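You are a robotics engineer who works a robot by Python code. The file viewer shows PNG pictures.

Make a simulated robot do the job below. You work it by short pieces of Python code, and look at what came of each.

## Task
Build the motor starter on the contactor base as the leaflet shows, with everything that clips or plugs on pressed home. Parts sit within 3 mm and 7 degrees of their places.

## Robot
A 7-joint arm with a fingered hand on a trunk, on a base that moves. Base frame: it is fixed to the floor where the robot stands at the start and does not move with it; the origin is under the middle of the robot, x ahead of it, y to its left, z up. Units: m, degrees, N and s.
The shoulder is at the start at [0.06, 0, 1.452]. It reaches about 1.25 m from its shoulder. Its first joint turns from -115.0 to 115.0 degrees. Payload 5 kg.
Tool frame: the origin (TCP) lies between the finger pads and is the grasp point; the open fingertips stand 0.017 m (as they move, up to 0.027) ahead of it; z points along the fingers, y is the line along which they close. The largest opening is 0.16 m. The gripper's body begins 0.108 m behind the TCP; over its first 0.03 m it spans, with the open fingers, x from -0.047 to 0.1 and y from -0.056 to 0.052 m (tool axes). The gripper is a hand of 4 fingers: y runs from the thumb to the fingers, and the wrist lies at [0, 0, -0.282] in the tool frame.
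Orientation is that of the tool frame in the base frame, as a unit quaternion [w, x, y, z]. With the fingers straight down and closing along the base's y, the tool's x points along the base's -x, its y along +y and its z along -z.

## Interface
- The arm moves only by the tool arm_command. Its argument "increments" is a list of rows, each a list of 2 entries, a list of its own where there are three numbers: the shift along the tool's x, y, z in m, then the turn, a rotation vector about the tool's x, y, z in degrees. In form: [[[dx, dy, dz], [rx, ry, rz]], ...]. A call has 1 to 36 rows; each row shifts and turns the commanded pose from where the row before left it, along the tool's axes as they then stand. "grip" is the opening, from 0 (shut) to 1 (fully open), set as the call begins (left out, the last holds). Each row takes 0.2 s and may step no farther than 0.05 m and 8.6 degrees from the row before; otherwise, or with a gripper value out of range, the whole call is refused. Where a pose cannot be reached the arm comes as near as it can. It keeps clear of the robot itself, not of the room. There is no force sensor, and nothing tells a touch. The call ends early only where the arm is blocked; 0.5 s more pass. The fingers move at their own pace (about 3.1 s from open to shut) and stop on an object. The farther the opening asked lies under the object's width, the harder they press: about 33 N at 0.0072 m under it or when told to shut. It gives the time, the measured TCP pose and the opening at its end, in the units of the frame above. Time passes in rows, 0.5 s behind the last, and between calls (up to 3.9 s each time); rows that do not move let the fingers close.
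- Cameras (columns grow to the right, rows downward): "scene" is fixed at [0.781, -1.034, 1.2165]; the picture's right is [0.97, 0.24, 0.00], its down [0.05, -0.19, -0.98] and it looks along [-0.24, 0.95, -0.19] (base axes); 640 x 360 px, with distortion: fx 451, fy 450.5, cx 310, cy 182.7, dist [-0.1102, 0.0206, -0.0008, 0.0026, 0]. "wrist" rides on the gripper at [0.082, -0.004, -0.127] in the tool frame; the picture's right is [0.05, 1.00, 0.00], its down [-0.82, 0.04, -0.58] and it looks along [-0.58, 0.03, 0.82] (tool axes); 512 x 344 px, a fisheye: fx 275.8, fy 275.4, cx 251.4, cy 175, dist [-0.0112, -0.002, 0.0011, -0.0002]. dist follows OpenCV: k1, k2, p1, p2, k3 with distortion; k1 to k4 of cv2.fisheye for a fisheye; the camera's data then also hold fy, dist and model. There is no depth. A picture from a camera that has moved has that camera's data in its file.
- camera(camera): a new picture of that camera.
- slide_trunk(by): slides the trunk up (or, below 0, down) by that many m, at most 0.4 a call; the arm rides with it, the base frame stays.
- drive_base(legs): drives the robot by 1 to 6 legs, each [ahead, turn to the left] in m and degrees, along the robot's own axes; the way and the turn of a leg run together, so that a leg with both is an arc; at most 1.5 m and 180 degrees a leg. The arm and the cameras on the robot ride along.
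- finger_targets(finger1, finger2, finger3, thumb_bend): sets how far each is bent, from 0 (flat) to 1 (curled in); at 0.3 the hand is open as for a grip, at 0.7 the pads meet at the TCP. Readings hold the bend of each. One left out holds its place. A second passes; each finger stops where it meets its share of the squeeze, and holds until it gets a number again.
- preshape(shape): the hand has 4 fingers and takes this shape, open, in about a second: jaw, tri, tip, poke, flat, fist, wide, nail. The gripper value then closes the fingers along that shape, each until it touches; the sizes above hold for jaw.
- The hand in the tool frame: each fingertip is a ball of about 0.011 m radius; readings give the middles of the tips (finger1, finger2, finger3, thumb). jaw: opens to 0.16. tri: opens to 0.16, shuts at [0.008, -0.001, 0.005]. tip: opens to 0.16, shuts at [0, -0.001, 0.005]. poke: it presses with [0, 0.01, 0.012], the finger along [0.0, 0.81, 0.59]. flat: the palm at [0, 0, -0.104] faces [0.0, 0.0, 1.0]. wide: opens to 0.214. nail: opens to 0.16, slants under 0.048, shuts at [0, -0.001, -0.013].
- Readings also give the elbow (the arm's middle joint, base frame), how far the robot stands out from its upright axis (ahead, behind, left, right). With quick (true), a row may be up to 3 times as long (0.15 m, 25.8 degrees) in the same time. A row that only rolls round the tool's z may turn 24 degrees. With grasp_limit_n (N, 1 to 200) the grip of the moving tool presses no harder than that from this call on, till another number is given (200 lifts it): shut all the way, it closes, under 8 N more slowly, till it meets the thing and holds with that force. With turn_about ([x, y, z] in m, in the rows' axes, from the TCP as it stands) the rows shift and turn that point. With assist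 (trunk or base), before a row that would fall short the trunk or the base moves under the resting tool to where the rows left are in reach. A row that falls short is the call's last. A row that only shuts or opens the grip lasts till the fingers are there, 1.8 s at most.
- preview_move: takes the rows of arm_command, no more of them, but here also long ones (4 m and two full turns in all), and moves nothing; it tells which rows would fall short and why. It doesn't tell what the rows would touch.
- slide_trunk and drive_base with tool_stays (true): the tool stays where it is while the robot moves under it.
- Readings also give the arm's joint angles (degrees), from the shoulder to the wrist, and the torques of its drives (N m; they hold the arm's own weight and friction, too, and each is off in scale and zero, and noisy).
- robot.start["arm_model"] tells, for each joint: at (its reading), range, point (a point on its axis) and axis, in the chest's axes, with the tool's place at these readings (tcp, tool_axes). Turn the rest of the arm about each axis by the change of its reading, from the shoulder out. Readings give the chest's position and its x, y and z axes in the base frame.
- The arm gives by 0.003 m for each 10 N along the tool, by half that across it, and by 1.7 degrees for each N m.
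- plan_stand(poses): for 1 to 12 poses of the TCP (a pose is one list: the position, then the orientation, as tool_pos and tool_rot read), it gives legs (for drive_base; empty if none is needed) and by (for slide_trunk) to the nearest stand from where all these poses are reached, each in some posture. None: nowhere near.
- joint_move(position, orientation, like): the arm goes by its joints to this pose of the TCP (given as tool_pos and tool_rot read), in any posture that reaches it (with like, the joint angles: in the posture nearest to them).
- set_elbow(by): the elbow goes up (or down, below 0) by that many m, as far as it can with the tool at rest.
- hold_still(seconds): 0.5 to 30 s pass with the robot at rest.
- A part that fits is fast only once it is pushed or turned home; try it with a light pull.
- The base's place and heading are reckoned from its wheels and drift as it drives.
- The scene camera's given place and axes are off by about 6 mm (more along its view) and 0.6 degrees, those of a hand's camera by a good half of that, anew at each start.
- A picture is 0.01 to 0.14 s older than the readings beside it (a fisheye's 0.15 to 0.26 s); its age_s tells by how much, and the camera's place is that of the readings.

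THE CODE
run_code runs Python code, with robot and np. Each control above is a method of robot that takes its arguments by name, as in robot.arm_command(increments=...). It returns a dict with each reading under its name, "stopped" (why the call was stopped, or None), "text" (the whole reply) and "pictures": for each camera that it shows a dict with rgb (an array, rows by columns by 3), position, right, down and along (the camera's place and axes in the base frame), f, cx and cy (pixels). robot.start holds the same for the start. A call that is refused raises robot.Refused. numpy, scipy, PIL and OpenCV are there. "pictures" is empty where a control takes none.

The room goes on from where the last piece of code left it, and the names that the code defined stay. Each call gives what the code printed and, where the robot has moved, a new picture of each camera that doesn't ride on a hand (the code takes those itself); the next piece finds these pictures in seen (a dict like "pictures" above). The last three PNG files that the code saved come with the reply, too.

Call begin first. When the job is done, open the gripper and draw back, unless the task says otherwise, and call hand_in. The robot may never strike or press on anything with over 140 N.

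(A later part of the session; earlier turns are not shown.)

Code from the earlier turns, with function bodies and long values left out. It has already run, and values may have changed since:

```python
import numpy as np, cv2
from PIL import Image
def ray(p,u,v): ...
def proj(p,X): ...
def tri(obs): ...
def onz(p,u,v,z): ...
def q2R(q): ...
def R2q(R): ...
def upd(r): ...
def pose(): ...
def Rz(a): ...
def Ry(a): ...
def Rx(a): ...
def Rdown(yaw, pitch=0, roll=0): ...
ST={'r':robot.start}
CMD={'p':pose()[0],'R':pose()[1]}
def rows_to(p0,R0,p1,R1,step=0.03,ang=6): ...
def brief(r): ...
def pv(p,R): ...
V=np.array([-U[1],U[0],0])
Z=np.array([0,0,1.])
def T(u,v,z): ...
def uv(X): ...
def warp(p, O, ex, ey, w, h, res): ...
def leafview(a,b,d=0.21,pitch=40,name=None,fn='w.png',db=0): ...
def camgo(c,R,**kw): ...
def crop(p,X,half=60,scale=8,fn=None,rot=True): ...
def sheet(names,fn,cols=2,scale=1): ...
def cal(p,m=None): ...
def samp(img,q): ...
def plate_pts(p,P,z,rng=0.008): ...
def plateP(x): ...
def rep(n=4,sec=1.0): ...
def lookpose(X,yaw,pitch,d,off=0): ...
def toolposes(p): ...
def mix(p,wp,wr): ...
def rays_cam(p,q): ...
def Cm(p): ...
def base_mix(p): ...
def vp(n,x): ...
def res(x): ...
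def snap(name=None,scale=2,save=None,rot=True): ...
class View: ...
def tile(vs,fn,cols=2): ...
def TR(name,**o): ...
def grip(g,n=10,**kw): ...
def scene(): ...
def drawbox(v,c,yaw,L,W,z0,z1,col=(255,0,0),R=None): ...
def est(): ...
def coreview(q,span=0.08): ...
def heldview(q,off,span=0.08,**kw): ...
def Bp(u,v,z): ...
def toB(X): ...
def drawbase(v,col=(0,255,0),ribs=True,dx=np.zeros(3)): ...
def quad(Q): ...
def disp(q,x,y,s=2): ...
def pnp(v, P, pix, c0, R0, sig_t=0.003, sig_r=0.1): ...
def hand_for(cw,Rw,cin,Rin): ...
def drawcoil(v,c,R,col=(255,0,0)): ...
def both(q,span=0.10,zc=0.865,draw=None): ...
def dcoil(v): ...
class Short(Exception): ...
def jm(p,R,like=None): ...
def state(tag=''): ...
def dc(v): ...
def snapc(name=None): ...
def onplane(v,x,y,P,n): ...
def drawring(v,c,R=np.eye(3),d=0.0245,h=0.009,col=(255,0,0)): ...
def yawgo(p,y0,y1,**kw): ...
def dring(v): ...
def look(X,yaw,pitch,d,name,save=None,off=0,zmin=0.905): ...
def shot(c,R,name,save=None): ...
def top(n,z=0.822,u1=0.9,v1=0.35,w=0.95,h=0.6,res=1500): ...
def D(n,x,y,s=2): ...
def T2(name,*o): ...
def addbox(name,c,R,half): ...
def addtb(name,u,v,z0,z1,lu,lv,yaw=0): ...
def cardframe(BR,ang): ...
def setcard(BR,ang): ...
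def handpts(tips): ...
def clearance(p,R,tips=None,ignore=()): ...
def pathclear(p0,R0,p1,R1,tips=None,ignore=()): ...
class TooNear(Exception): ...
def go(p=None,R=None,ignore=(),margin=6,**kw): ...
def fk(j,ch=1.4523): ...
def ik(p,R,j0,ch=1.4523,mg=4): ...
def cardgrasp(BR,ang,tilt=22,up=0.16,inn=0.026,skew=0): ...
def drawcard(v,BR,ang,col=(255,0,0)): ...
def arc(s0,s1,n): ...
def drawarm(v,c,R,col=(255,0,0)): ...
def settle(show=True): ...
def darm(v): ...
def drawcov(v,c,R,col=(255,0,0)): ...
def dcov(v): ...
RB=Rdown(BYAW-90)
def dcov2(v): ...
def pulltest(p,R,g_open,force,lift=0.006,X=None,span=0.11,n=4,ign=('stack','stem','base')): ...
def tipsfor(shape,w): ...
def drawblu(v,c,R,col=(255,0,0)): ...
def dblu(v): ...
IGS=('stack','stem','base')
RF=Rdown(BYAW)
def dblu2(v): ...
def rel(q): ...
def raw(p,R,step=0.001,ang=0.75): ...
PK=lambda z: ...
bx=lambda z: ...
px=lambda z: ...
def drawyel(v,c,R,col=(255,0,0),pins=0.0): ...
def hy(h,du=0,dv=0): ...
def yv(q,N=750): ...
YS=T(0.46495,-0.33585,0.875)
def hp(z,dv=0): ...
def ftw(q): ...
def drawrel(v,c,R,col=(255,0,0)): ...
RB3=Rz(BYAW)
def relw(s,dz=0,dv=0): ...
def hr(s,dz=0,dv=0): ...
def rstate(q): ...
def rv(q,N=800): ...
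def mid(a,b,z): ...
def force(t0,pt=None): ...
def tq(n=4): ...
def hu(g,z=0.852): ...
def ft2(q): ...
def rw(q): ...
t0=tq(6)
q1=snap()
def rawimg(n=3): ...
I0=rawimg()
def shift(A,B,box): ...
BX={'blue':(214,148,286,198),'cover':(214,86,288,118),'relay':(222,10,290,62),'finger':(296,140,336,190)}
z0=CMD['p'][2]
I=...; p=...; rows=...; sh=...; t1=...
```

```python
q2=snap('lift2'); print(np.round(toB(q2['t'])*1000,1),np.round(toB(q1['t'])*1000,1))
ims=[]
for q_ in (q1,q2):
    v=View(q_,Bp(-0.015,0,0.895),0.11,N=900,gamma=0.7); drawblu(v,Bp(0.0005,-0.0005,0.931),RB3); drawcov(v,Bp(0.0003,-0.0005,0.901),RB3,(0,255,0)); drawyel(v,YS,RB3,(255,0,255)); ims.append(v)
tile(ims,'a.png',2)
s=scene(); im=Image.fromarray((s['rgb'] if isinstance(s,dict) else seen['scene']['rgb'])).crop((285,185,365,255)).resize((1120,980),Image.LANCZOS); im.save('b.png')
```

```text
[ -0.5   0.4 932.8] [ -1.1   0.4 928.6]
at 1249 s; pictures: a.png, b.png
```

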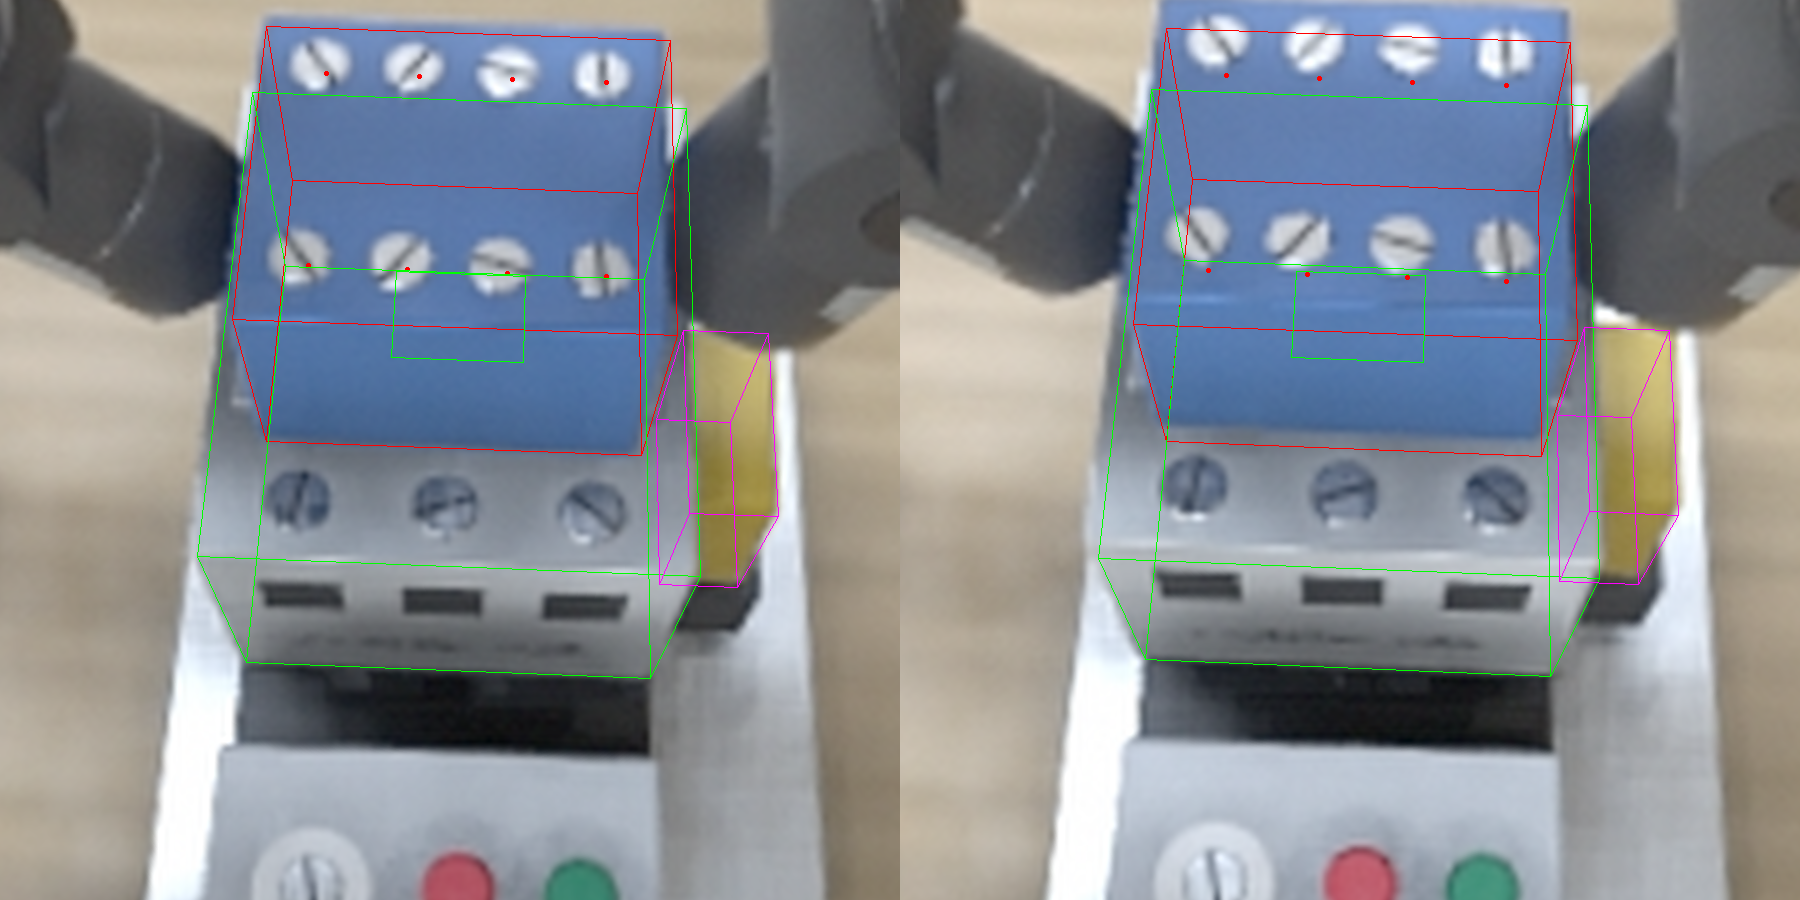

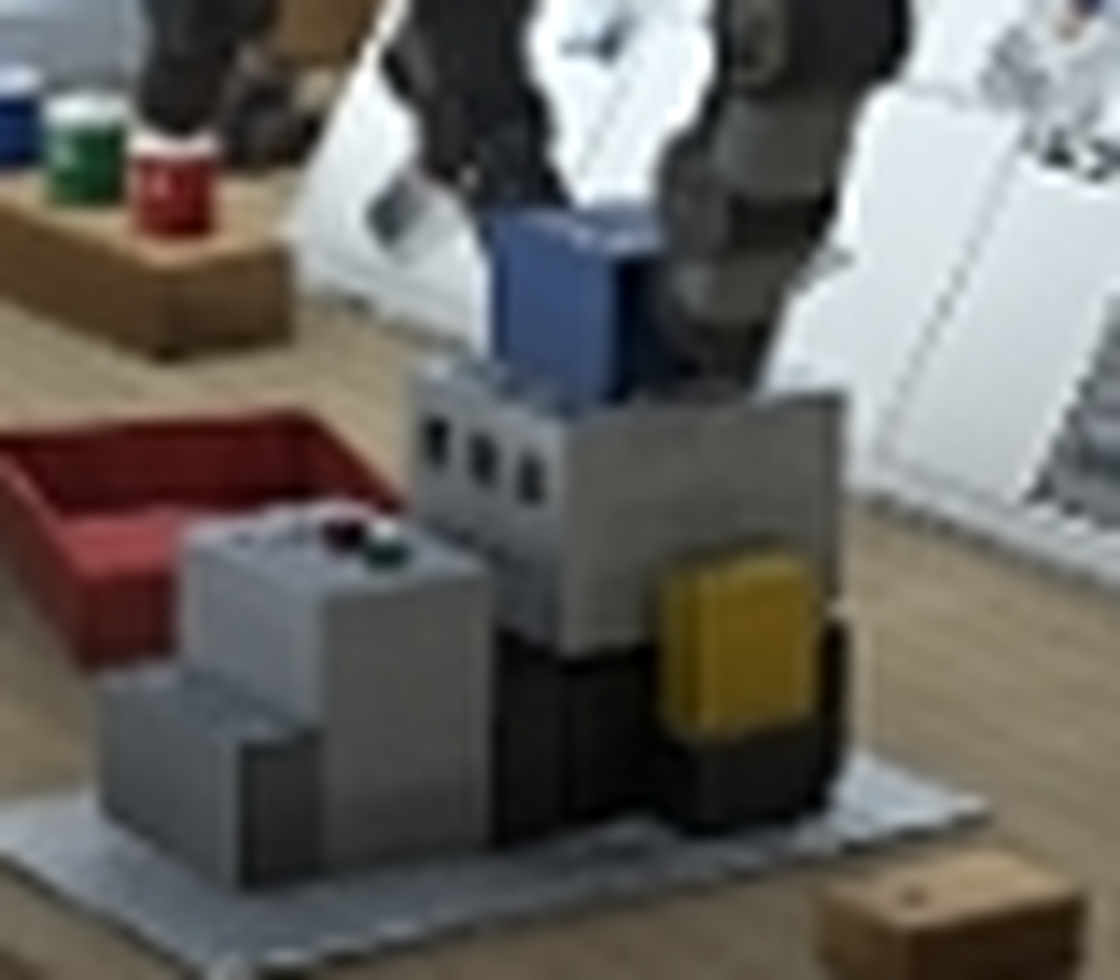

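```python
q=raw(Bp(0.0003,0.0002,0.9275),RF); state(); grip(0.4,10,grasp_limit_n=200)
go(px(0.965),RF,step=0.008,quiet=True,ignore=IGS); q=settle()
def stackv(q,N=750):
    v=View(q,Bp(-0.01,0,0.90),0.11,N=N,gamma=0.7); drawblu(v,Bp(0.0005,-0.0005,0.931),RB3); drawcov(v,Bp(0.0003,-0.0005,0.901),RB3,(0,255,0)); return v
v1=stackv(q)
grip(0.06,12); go(px(0.954),RF,step=0.004,quiet=True,ignore=IGS); q=settle(); t0=tq(4)
for z in (0.948,0.945,0.942,0.939,0.937):
    q=raw(px(z),RF); state(); print('   ',np.round(toB(q['t'])*1000,1),force(t0))
    if abs(ST['r']['fingertips'][1][1]-0.015)>0.003: break
raw(px(0.953),RF,step=0.0005); go(px(0.975),RF,step=0.004,quiet=True,ignore=IGS); grip(0.47,10); q=settle(); state()
tile([v1,stackv(q)],'a.png',2)
```

```text
cmd z 927.5 w 0.0404 [0.0002, 0.0317, 0.006] [-0.0004, -0.0342, 0.0042] [1.25, -39.22, -0.61, -0.78, -0.25, -0.14, -0.26]
est-cmd mm [-0.9 -0.3 -0.3] rot [-0.15 -0.05 -0.2 ]
est-cmd mm [-1.2  0.5  0.1] rot [-0.13 -0.02 -0.21]
 cmd z 948.0 w 0.0101 [0.0002, 0.0149, 0.0061] [-0.0007, -0.0171, 0.0037] [2.36, -36.87, 0.22, -1.39, -0.18, -0.28, -0.29]
    [ -0.9   0.2 949.9] [ 0.5  0.2 -8. ]
 cmd z 945.0 w 0.0095 [0.0002, 0.0149, 0.0061] [0.0004, -0.0174, 0.0044] [2.34, -33.08, -0.62, -1.15, -0.19, -0.17, -0.16]
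    [ -0.9   0.5 949.9] [  0.4  -0.5 -16. ]
 cmd z 942.0 w 0.0104 [0.0002, 0.0149, 0.0061] [0.0004, -0.0174, 0.0044] [3.12, -28.52, 0.49, 0.61, -0.32, -0.22, -0.27]
    [ -1.8   0.4 949.3] [ -0.7   0.9 -23.5]
 cmd z 939.0 w 0.0081 [0.0002, 0.0149, 0.0061] [0.0004, -0.0174, 0.0044] [2.88, -25.08, 0.79, -1.75, -0.3, -0.17, -0.22]
    [ -0.8   1.1 950.5] [  1.7  -1.4 -33.6]
 cmd z 937.0 w 0.0105 [0.0002, 0.0149, 0.0061] [0.0004, -0.0174, 0.0044] [3.22, -22.14, -0.5, -1.7, -0.22, -0.25, -0.19]
    [ -0.8   1.1 950. ] [  2.   -2.5 -40.5]
est-cmd mm [-1.3  0.1 -0. ] rot [-0.11 -0.01 -0.18]
 cmd z 975.0 w 0.0737 [0.0001, 0.0481, 0.0054] [0.0003, -0.0498, 0.0037] [2.05, -39.01, 1.32, 0.29, -0.35, 0.09, -0.21]
at 1284 s; pictures: scene, a.png
```

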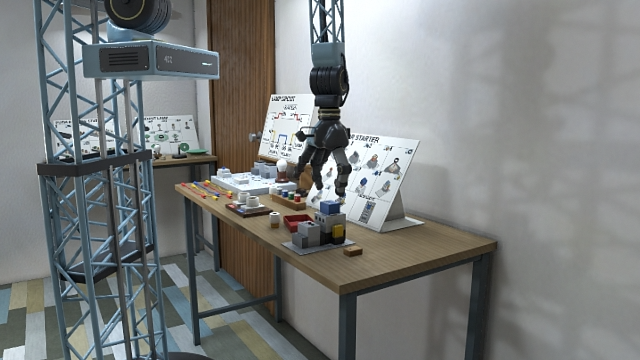

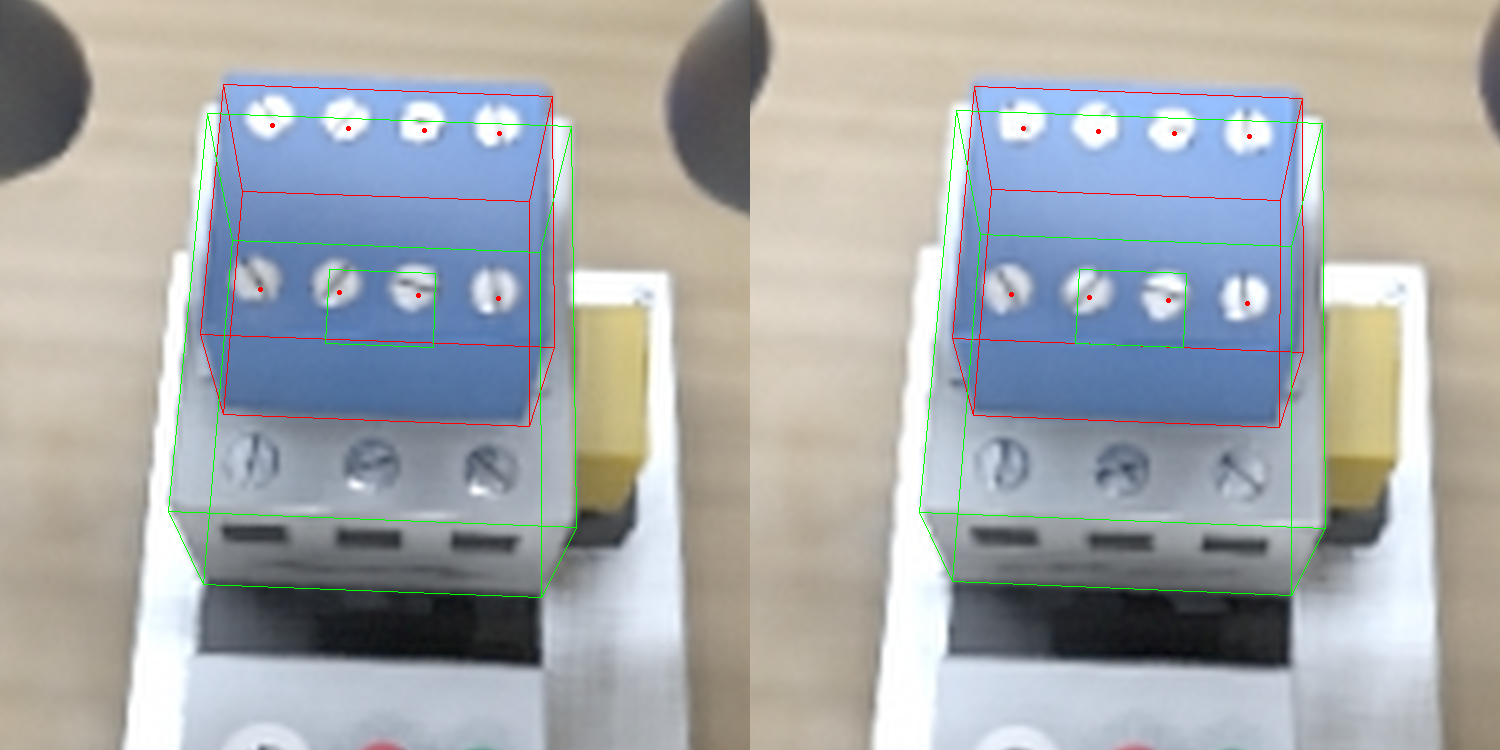

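```python
IGC=IGS+('yellow',)
def covtest(n=4,dz=0.0013,lim=2):
    P0=Bp(0.001,0.0002,0.8985)
    go(P0+0.04*Z,RF,step=0.012,quiet=True,ignore=IGC); go(P0,RF,step=0.006,quiet=True,ignore=IGC); q=settle(); t0=tq(5)
    grip(0,10,grasp_limit_n=lim); upd(robot.hold_still(seconds=4)); state('shut'); f=ST['r']['fingertips']; print('gap',round(f[1][1]-f[3][1]-0.023,4),np.round(tq(3)-t0,2)); q1=snap(); 
    for i in range(n):
        p=CMD['p']+dz*Z; upd(robot.arm_command(increments=rows_to(CMD['p'],CMD['R'],p,RF,0.0007,0.5))); CMD['p']=p
        t1=tq(3); print(round((p[2]-P0[2])*1000,1),np.round(t1-t0,2),ST['r']['tool_pos'][2])
    q2=snap(); ims=[]
    for q_ in (q1,q2):
        v=View(q_,Bp(-0.015,0,0.90),0.12,N=850,gamma=0.7); drawblu(v,Bp(0.0005,-0.0005,0.931),RB3); drawcov(v,Bp(0.0003,-0.0005,0.901),RB3,(0,255,0)); ims.append(v)
    tile(ims,'a.png',2); return P0
print(pathclear(Bp(0.001,0.0002,0.94),RF,Bp(0.001,0.0002,0.8985),RF,None,IGS))
P0=covtest()
```

```text
[(8.0, 'yellow'), (37.3, 'socket'), (41.7, 'relay'), (50.5, 'tray')]
est-cmd mm [-0.6 -0.3  1.1] rot [-0.11 -0.06 -0.19]
shut cmd z 898.5 w 0.055 [0.0004, 0.038, 0.0066] [-0.0002, -0.04, 0.0037] [1.79, -40.76, -1.0, -0.54, -0.22, -0.01, -0.31]
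gap 0.055 [ 1.07 -0.07  0.32 -0.02 -0.04 -0.02  0.1 ]
1.3 [ 0.38  0.24 -0.66 -0.67  0.   -0.17 -0.12] 0.8985
2.6 [ 0.29 -0.37  0.53  0.32  0.08 -0.09  0.02] 0.8995
3.9 [ 0.83 -0.81 -0.64  0.07  0.08 -0.1   0.05] 0.9011
5.2 [ 0.06 -0.31 -0.24  0.04  0.1  -0.   -0.03] 0.9037
at 1307 s; pictures: scene, a.png
```

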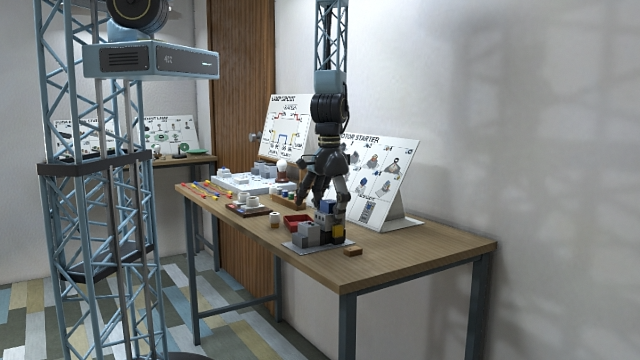

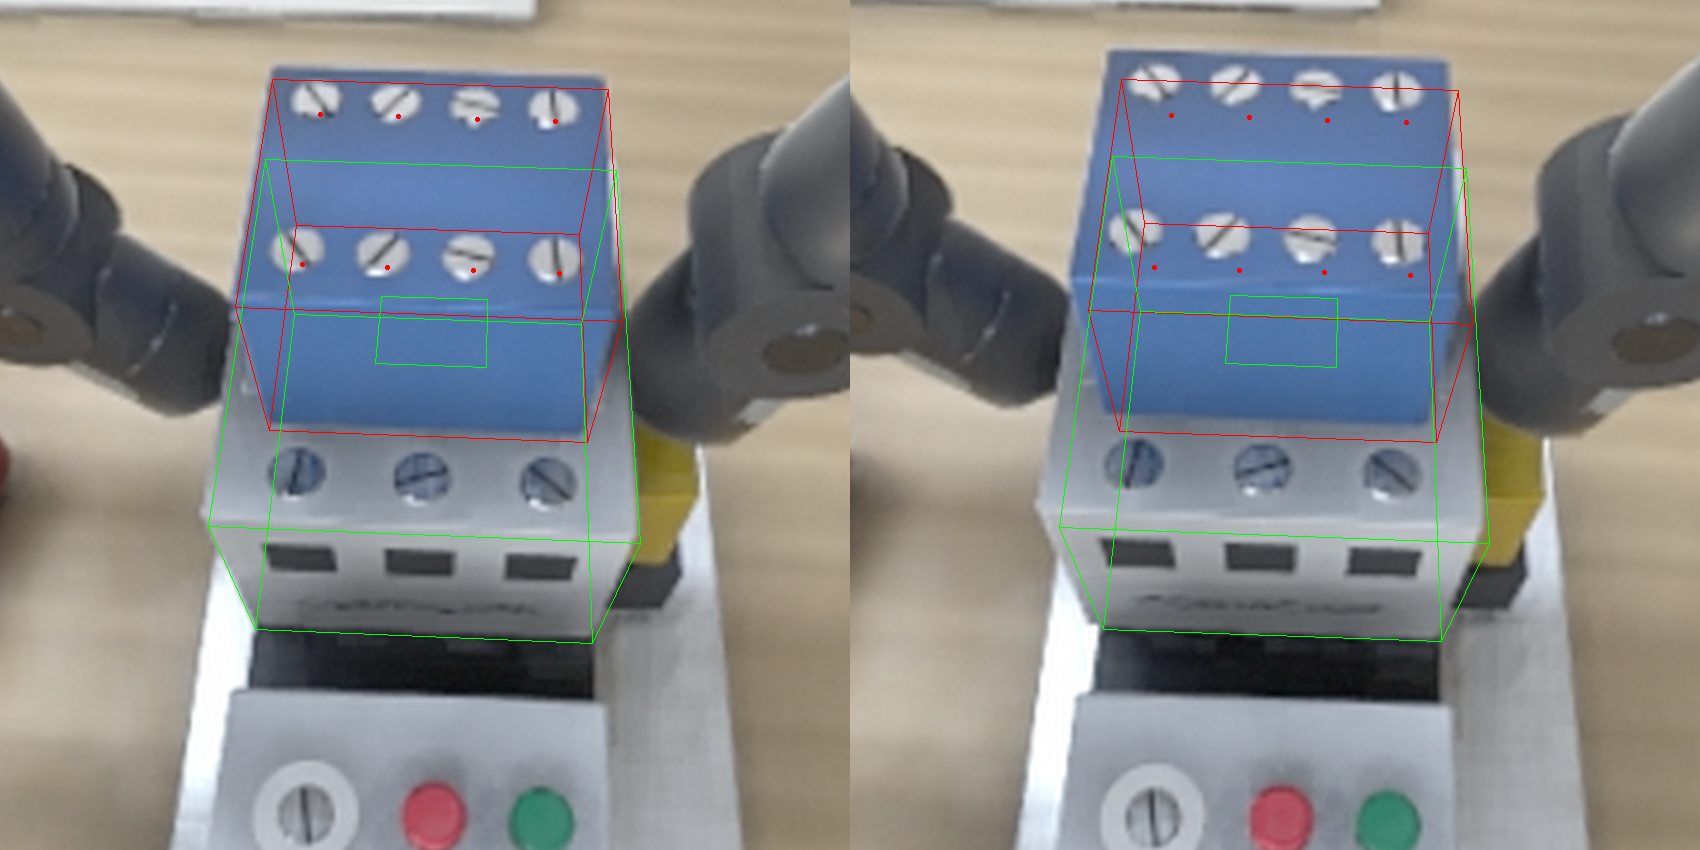

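```python
q=raw(P0-0.0008*Z-0.0005*V,RF,step=0.0007); state(); grip(0.47,10,grasp_limit_n=200)
go(P0+0.08*Z,RF,step=0.01,quiet=True,ignore=IGC); q=settle(); v1=stackv(q)
go(Bp(0,0,1.0),RF,quiet=True); go(Bp(0.001,0,1.0),RB,quiet=True,ang=8); grip(0.255,8); state()
go(Bp(0.0015,-0.0005,0.955),RB,step=0.012,quiet=True,ignore=IGS); q=settle()
def tipsB(q): return [np.round(toB(q['t']+q['R']@np.array(ST['r']['fingertips'][i]))*1000,1).tolist() for i in (1,3)]
print(tipsB(q), pathclear(CMD['p'],RB,Bp(0.0015,-0.0005,0.905),RB,None,IGS))
v2=View(q,Bp(0,0,0.915),0.12,N=750,gamma=0.7); drawblu(v2,Bp(0.0005,-0.0005,0.931),RB3); drawcov(v2,Bp(0.0003,-0.0005,0.901),RB3,(0,255,0)); tile([v1,v2],'a.png',2)
```

```text
cmd z 897.7 w 0.0549 [0.0004, 0.038, 0.0066] [-0.0001, -0.0418, 0.0042] [2.46, -40.93, -1.85, -0.77, -0.16, -0.1, -0.07]
est-cmd mm [-1.1 -0.5  0.5] rot [-0.11 -0.06 -0.21]
 cmd z 1000.0 w 0.041 [-0.0005, 0.0311, 0.0061] [-0.0001, -0.0331, 0.0039] [1.41, -36.77, 1.57, -2.21, -0.18, -0.13, -0.22]
est-cmd mm [-0.9  0.  -0.3] rot [-0.05  0.07 -0.04]
[[31.7, -1.0, 948.5], [-32.5, -0.6, 950.8]] [(10.0, 'relay'), (32.2, 'yellow'), (52.0, 'socket'), (58.6, 'relstep')]
at 1324 s; pictures: scene, a.png
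```

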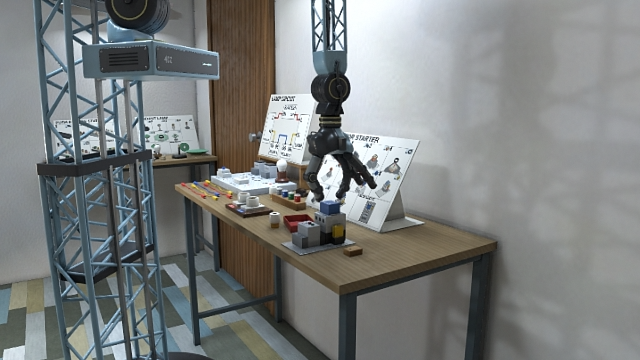

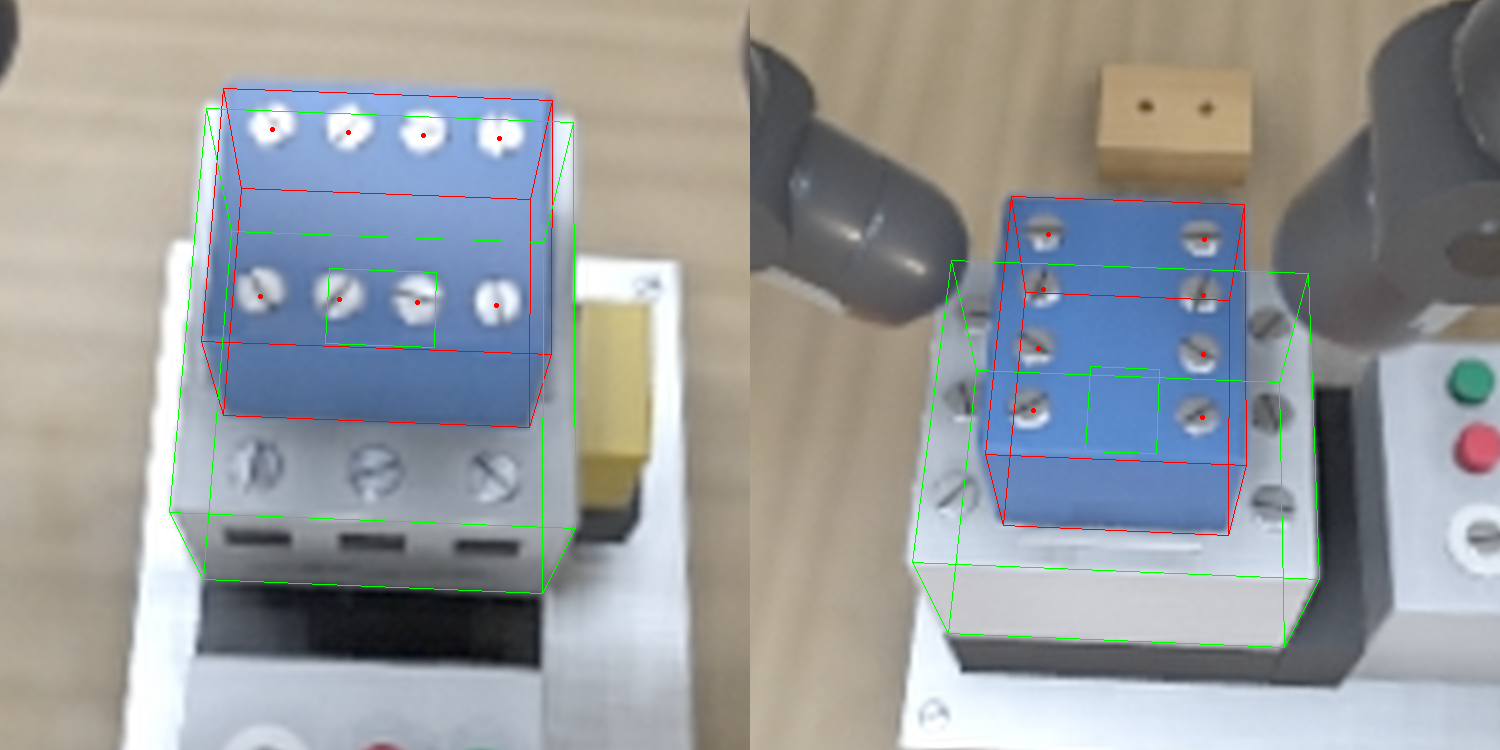

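```python
cx_=lambda z: Bp(0.0028,-0.0005,z)
go(cx_(0.94),RB,step=0.005,quiet=True,ignore=IGS); go(cx_(0.9235),RB,step=0.004,quiet=True,ignore=IGS); q=settle(); print(tipsB(q))
grip(0.222,8,grasp_limit_n=4); upd(robot.hold_still(seconds=2)); q=settle(); t0=tq(4); print(tipsB(q)); v1=View(q,Bp(0,0,0.905),0.12,N=750,gamma=0.7)
for z in (0.919,0.916,0.913):
    q=raw(cx_(z),RB); state(); print('   ',np.round(toB(q['t'])*1000,1),tipsB(q),force(t0))
tile([v1,View(q,Bp(0,0,0.905),0.12,N=750,gamma=0.7)],'a.png',2)
```

```text
est-cmd mm [-0.7  0.1  0.4] rot [-0.07  0.06 -0.09]
[[33.2, -0.9, 917.7], [-31.0, -0.4, 920.0]]
est-cmd mm [-0.7  0.1  0.3] rot [-0.07  0.06 -0.09]
[[29.9, -0.3, 917.7], [-28.8, -0.7, 919.3]]
 cmd z 919.0 w 0.0375 [0.0001, 0.0278, 0.006] [-0.0002, -0.0315, 0.0026] [2.07, -40.67, 0.05, -0.73, -0.13, -0.22, -0.19]
    [  1.   -0.3 920.2] [[28.8, -0.3, 914.2], [-30.5, -0.5, 917.7]] [-0.1 -0.4 -1.9]
 cmd z 916.0 w 0.0384 [0.0004, 0.0272, 0.0053] [-0.0002, -0.0315, 0.0026] [3.57, -36.66, 1.91, -1.7, 0.01, -0.06, -0.06]
    [  1.5   0.4 919.1] [[28.7, 0.8, 913.8], [-30.0, 0.3, 916.4]] [  0.3  -0.3 -10.1]
 cmd z 913.0 w 0.0395 [-0.0001, 0.0256, 0.0032] [0.0005, -0.031, 0.0039] [1.99, -32.77, 0.16, -0.18, -0.16, 0.17, -0.33]
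    [  1.8  -0.8 918.1] [[27.4, -0.9, 915.1], [-29.2, -0.3, 914.1]] [ -0.8  -0.1 -16.8]
at 1338 s; pictures: scene, a.png
```

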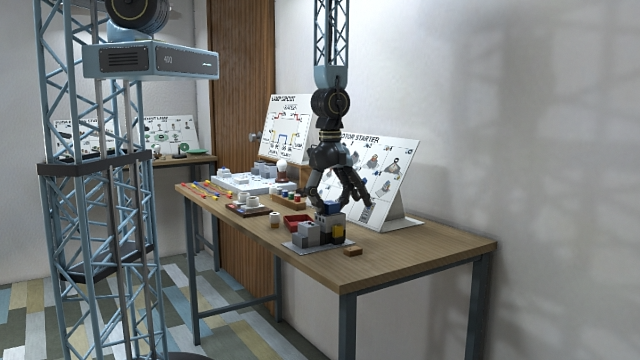

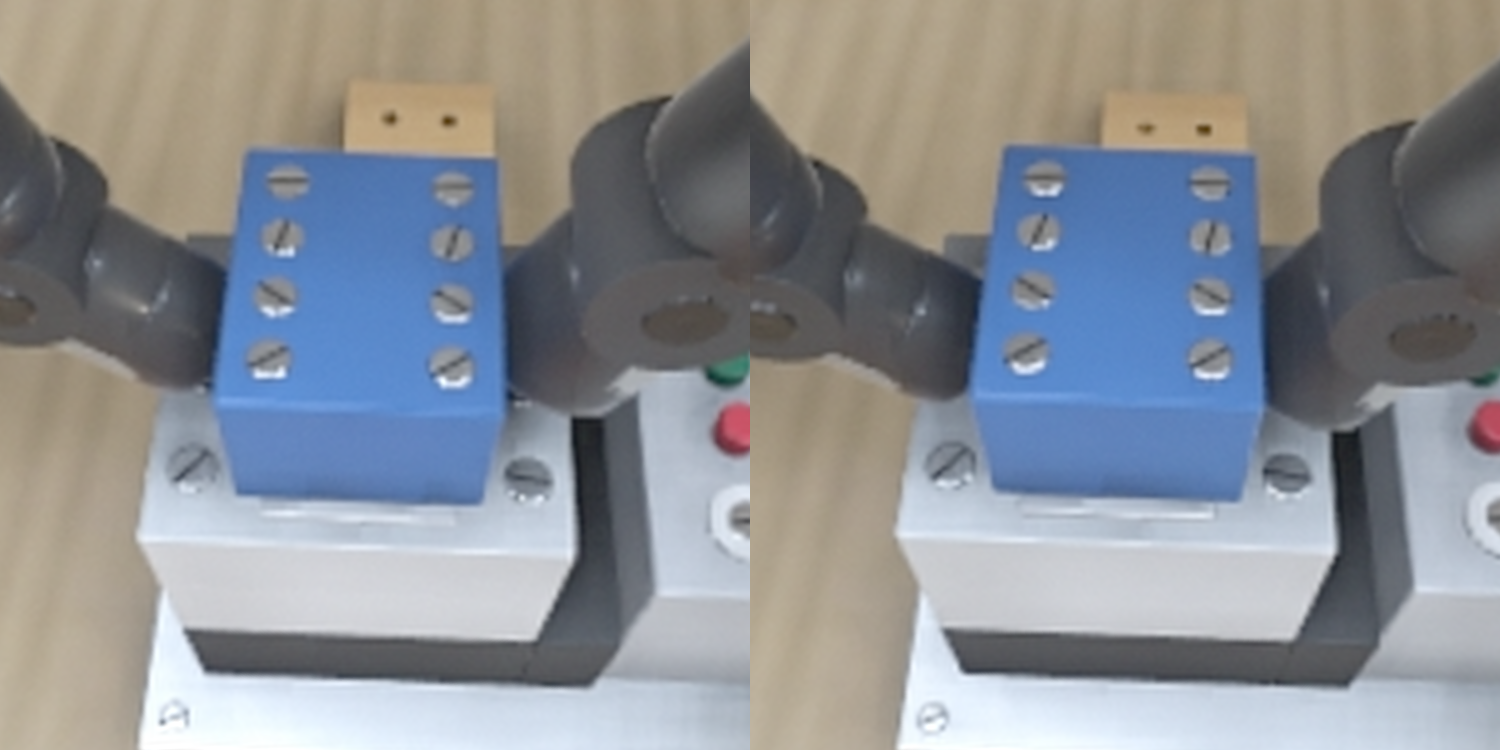

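```python
q=raw(cx_(0.920),RB); grip(0.26,6,grasp_limit_n=200); q=raw(cx_(0.923),RB); grip(0.228,6); upd(robot.hold_still(seconds=1.5)); q=settle(); t0=tq(4); state(); print(tipsB(q))
for z in (0.917,0.913,0.910,0.907):
    q=raw(cx_(z),RB); state(); F=force(t0); print('   ',np.round(toB(q['t'])*1000,1),tipsB(q),F)
    if q['t'][2]<0.915: break
tile([v1,View(q,Bp(0,0,0.905),0.12,N=750,gamma=0.7)],'a.png',2)
```

```text
est-cmd mm [-0.6  0.6 -0.8] rot [-0.07  0.12 -0.08]
 cmd z 923.0 w 0.0344 [0.0007, 0.0285, 0.0058] [-0.0001, -0.0317, 0.0046] [2.23, -41.33, 1.55, -2.12, -0.35, -0.67, -0.28]
[[30.6, 0.8, 916.4], [-29.6, 0.1, 917.7]]
 cmd z 917.0 w 0.0364 [0.0003, 0.027, 0.0055] [0.0003, -0.0302, 0.0037] [2.63, -38.14, 0.48, -0.61, -0.31, 0.02, -0.27]
    [  1.    0.2 918.9] [[28.0, 0.4, 913.4], [-29.2, 0.5, 915.1]] [-1.3 -0.  -5.8]
 cmd z 913.0 w 0.0379 [0.0002, 0.0257, 0.0049] [-0.0001, -0.0315, 0.0036] [3.54, -32.64, -1.63, -0.68, -0.15, -0.01, -0.15]
    [  1.7  -0.1 918.2] [[27.4, 0.1, 913.5], [-29.8, -0.1, 914.4]] [ -1.6  -2.8 -18.2]
 cmd z 910.0 w 0.0387 [0.0, 0.0268, 0.0038] [-0.0001, -0.0315, 0.0036] [1.02, -29.92, 0.02, -0.31, -0.18, -0.15, -0.13]
    [  1.4  -0.4 917.3] [[28.2, -0.4, 913.6], [-30.1, -0.4, 913.6]] [ -0.6   0.2 -22.9]
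 cmd z 907.0 w 0.0393 [0.0, 0.0268, 0.0038] [-0.0001, -0.0315, 0.0036] [3.29, -26.28, 0.78, -2.14, -0.28, -0.24, -0.16]
    [  1.5  -0.3 917.2] [[28.3, -0.4, 913.4], [-30.0, -0.4, 913.5]] [  0.2  -1.7 -31.9]
at 1355 s; pictures: scene, a.png
```

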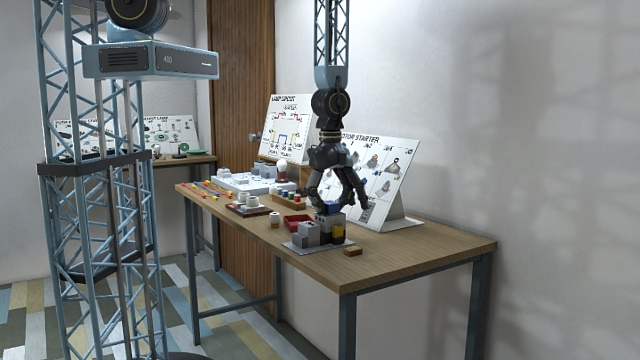

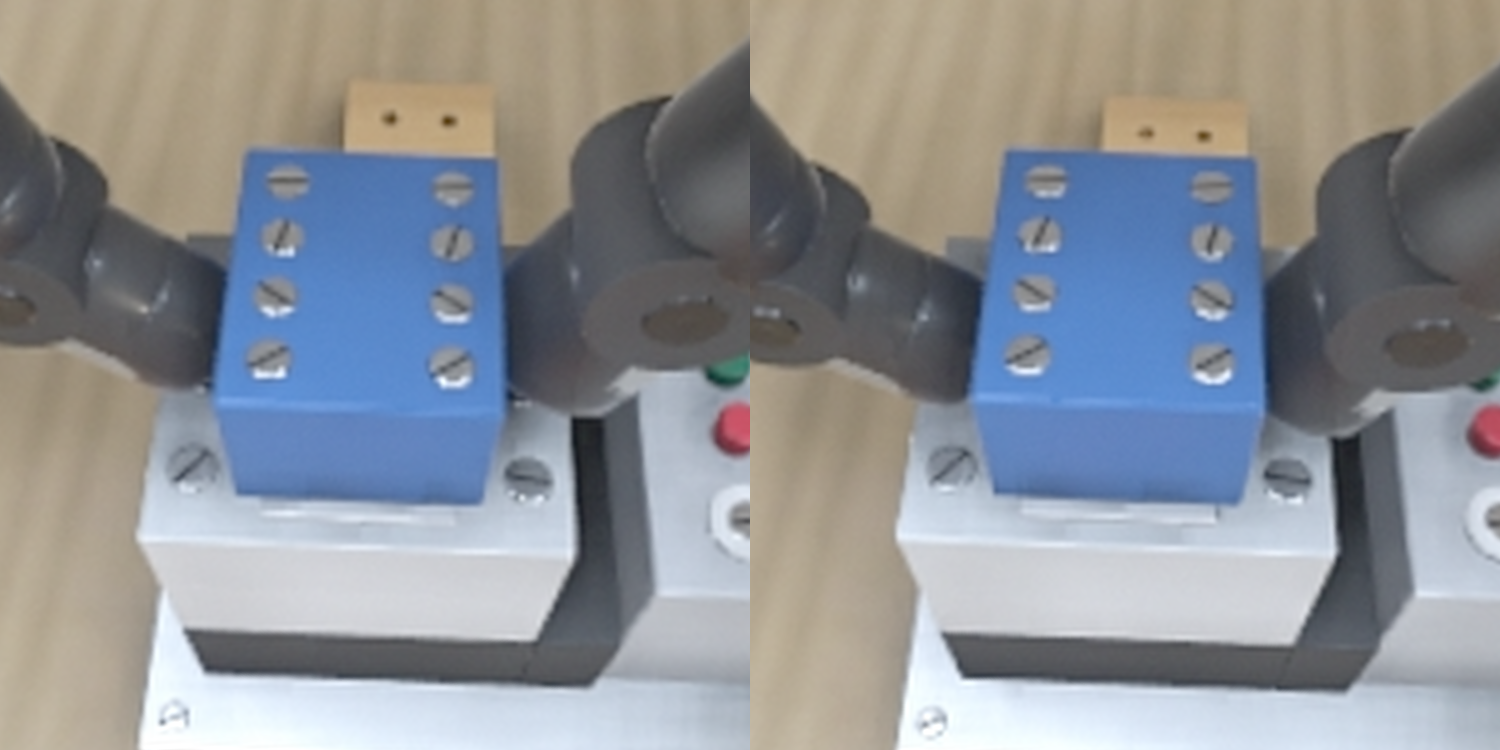

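```python
for z in (0.9045,0.9025):
    q=raw(cx_(z),RB); state(); F=force(t0); print('   ',np.round(toB(q['t'])*1000,1),tipsB(q),F)
    if q['t'][2]<0.915: break
upd(robot.hold_still(seconds=1.0)); print(force(t0))
q=raw(cx_(0.916),RB); state(); print(force(t0)); grip(0.27,8); state(); q=raw(cx_(0.923),RB); print(tipsB(q))
go(cx_(0.97),RB,step=0.005,quiet=True,ignore=IGS); q=settle()
v2=View(q,Bp(0,0,0.915),0.12,N=750,gamma=0.7); drawblu(v2,Bp(0.0005,-0.0005,0.931),RB3); drawcov(v2,Bp(0.0003,-0.0005,0.901),RB3,(0,255,0)); tile([v2],'b.png',1)
go(Bp(0,0,1.0),RB,quiet=True); go(Bp(0,0,1.0),RF,quiet=True,ang=8); grip(0.47,10)
P0=covtest()
```

```text
cmd z 904.5 w 0.0403 [0.0002, 0.0263, 0.0035] [-0.0004, -0.0313, 0.0024] [3.82, -22.86, -1.0, -0.06, -0.28, -0.01, -0.04]
    [  2.   -0.  916.1] [[28.3, 0.2, 912.6], [-29.3, -0.4, 913.7]] [ -1.5  -2.5 -37.8]
 cmd z 902.5 w 0.0404 [-0.0001, 0.0245, 0.0029] [-0.0004, -0.0313, 0.0024] [2.0, -22.36, -1.03, -0.96, -0.29, -0.73, -0.3]
    [  1.8   0.  916.1] [[26.2, -0.1, 913.1], [-29.6, -0.3, 913.8]] [  0.7  -2.3 -40.7]
[  0.8  -1.4 -44.3]
 cmd z 916.0 w 0.0361 [0.0001, 0.0254, 0.0049] [-0.0001, -0.0322, 0.0055] [1.7, -37.84, 0.32, -0.22, -0.3, -0.2, -0.12]
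[-0.8  0.5 -6.7]
 cmd z 916.0 w 0.0422 [0.0002, 0.0282, 0.0047] [-0.0008, -0.036, 0.0062] [2.41, -38.37, 2.09, -3.08, -0.13, -1.03, -0.1]
[[33.1, -0.4, 917.4], [-33.1, 0.4, 919.4]]
est-cmd mm [-1.5  0.5  0.4] rot [-0.11  0.1  -0.06]
est-cmd mm [-0.5  0.2  0.2] rot [-0.08  0.02 -0.04]
shut cmd z 898.5 w 0.055 [0.0003, 0.0371, 0.0049] [0.0002, -0.0415, 0.0046] [1.07, -41.48, -0.32, 0.22, -0.32, -0.06, 0.14]
gap 0.0556 [-0.82 -0.   -0.04  0.96 -0.08 -0.06 -0.01]
1.3 [-0.02  0.6   0.11  1.45 -0.14  0.26  0.04] 0.8987
2.6 [-0.03 -0.82  0.51 -0.1  -0.08 -0.07 -0.02] 0.9003
3.9 [-0.53 -1.51  1.31 -0.62 -0.09 -0.   -0.06] 0.9008
5.2 [-0.45 -1.71  0.83 -0.54 -0.02 -0.06  0.09] 0.9029
at 1401 s; pictures: scene, b.png, a.png
```

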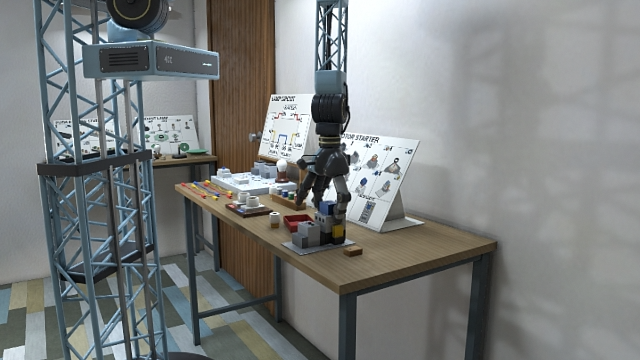

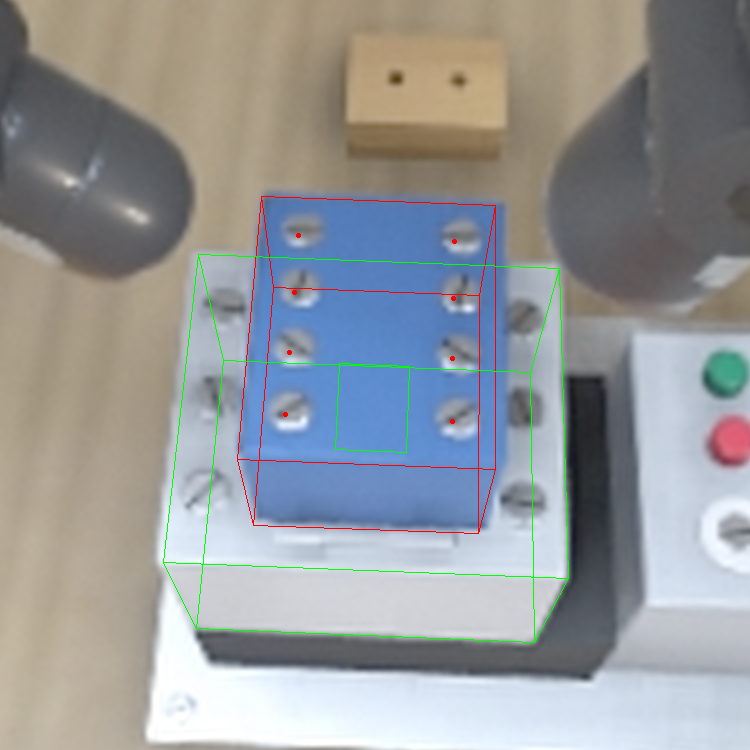

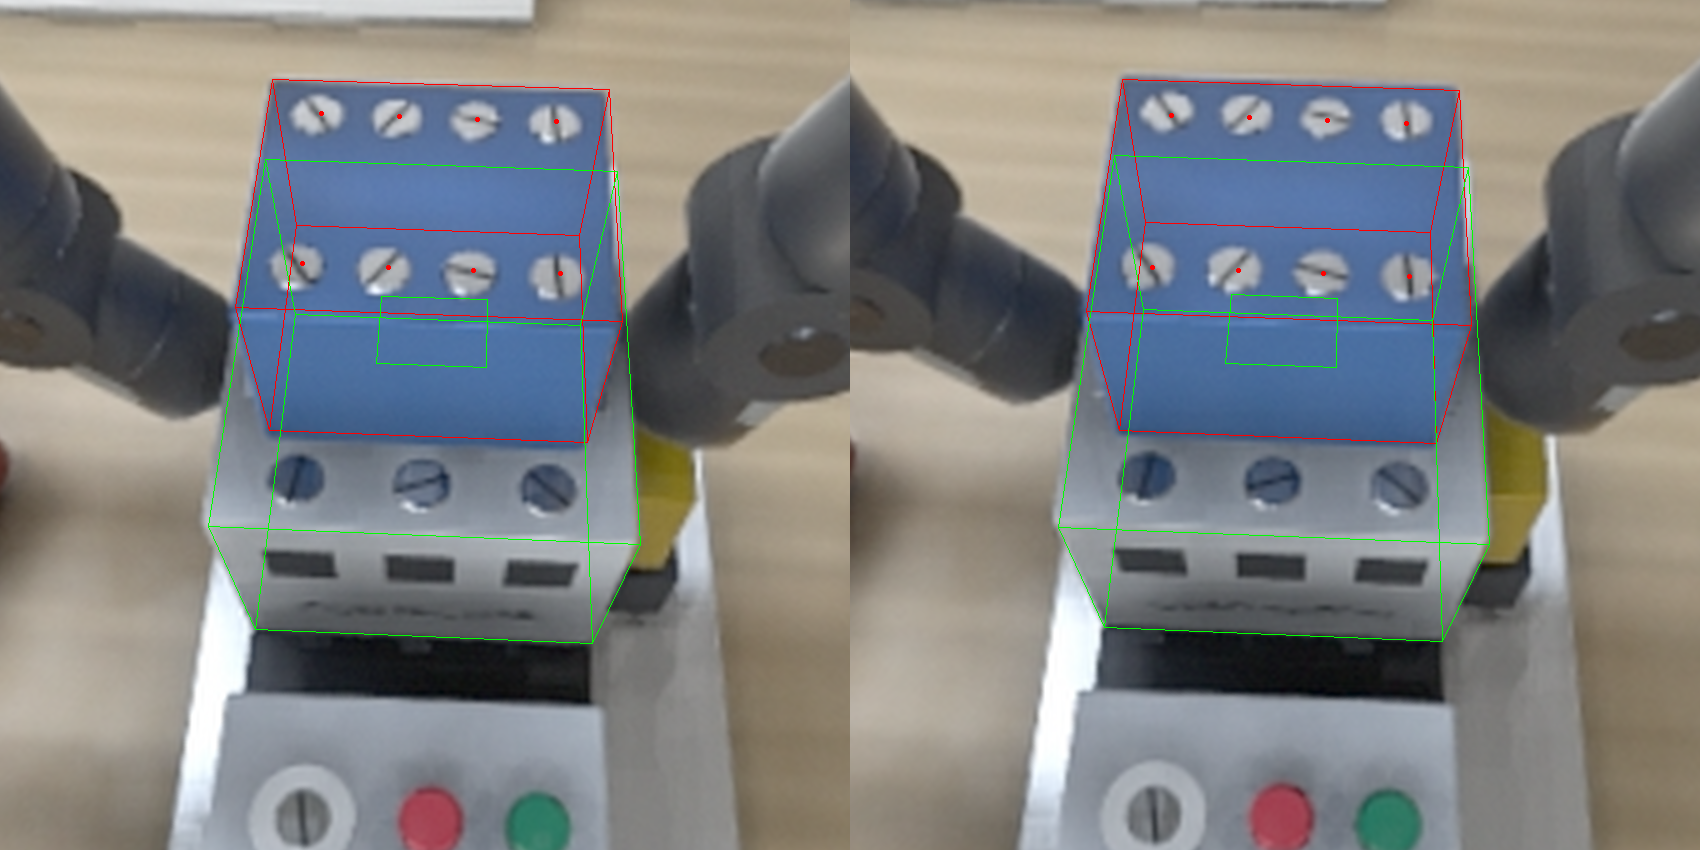

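```python
grip(0.47,10,grasp_limit_n=2); go(P0+0.055*Z,RF,step=0.008,quiet=True,ignore=IGC); grip(0.36,6)
def bluetest(n=4,dz=0.0013,lim=2,du=0.0003):
    P1=Bp(du,0.0004,0.9275)
    go(P1+0.025*Z,RF,step=0.012,quiet=True,ignore=IGC); go(P1,RF,step=0.006,quiet=True,ignore=IGC); q=settle(); t0=tq(5)
    grip(0,10,grasp_limit_n=lim); upd(robot.hold_still(seconds=4)); state('shut'); f=ST['r']['fingertips']; print('gap',round(f[1][1]-f[3][1]-0.023,4),np.round(tq(3)-t0,2)); q1=snap(); 
    for i in range(n):
        p=CMD['p']+dz*Z; upd(robot.arm_command(increments=rows_to(CMD['p'],CMD['R'],p,RF,0.0007,0.5))); CMD['p']=p
        t1=tq(3); print(round((p[2]-P1[2])*1000,1),np.round(t1-t0,2),ST['r']['tool_pos'][2])
    q2=snap(); ims=[]
    for q_ in (q1,q2):
        v=View(q_,Bp(-0.012,0,0.90),0.12,N=850,gamma=0.7); drawblu(v,Bp(0.0005,-0.0005,0.931),RB3); drawcov(v,Bp(0.0003,-0.0005,0.901),RB3,(0,255,0)); ims.append(v)
    tile(ims,'a.png',2); return P1
P1=bluetest()
```

```text
est-cmd mm [-0.8 -0.2 -0.5] rot [-0.11 -0.   -0.05]
shut cmd z 927.5 w 0.0412 [-0.0004, 0.0305, 0.0055] [0.0003, -0.0337, 0.0033] [2.0, -39.75, -0.96, -1.6, -0.26, 0.03, 0.02]
gap 0.0412 [ 0.02 -0.46 -0.76  0.74  0.07 -0.04  0.04]
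1.3 [ 0.87 -0.64  0.37  0.94  0.06 -0.02 -0.05] 0.9287
2.6 [ 0.39  0.39 -0.56  0.82  0.1   0.01  0.03] 0.9293
3.9 [ 0.68 -0.18 -0.18 -0.13 -0.   -0.01 -0.06] 0.9299
5.2 [ 0.97 -1.26  0.79  0.65 -0.04  0.08 -0.02] 0.9317
at 1430 s; pictures: scene, a.png
```

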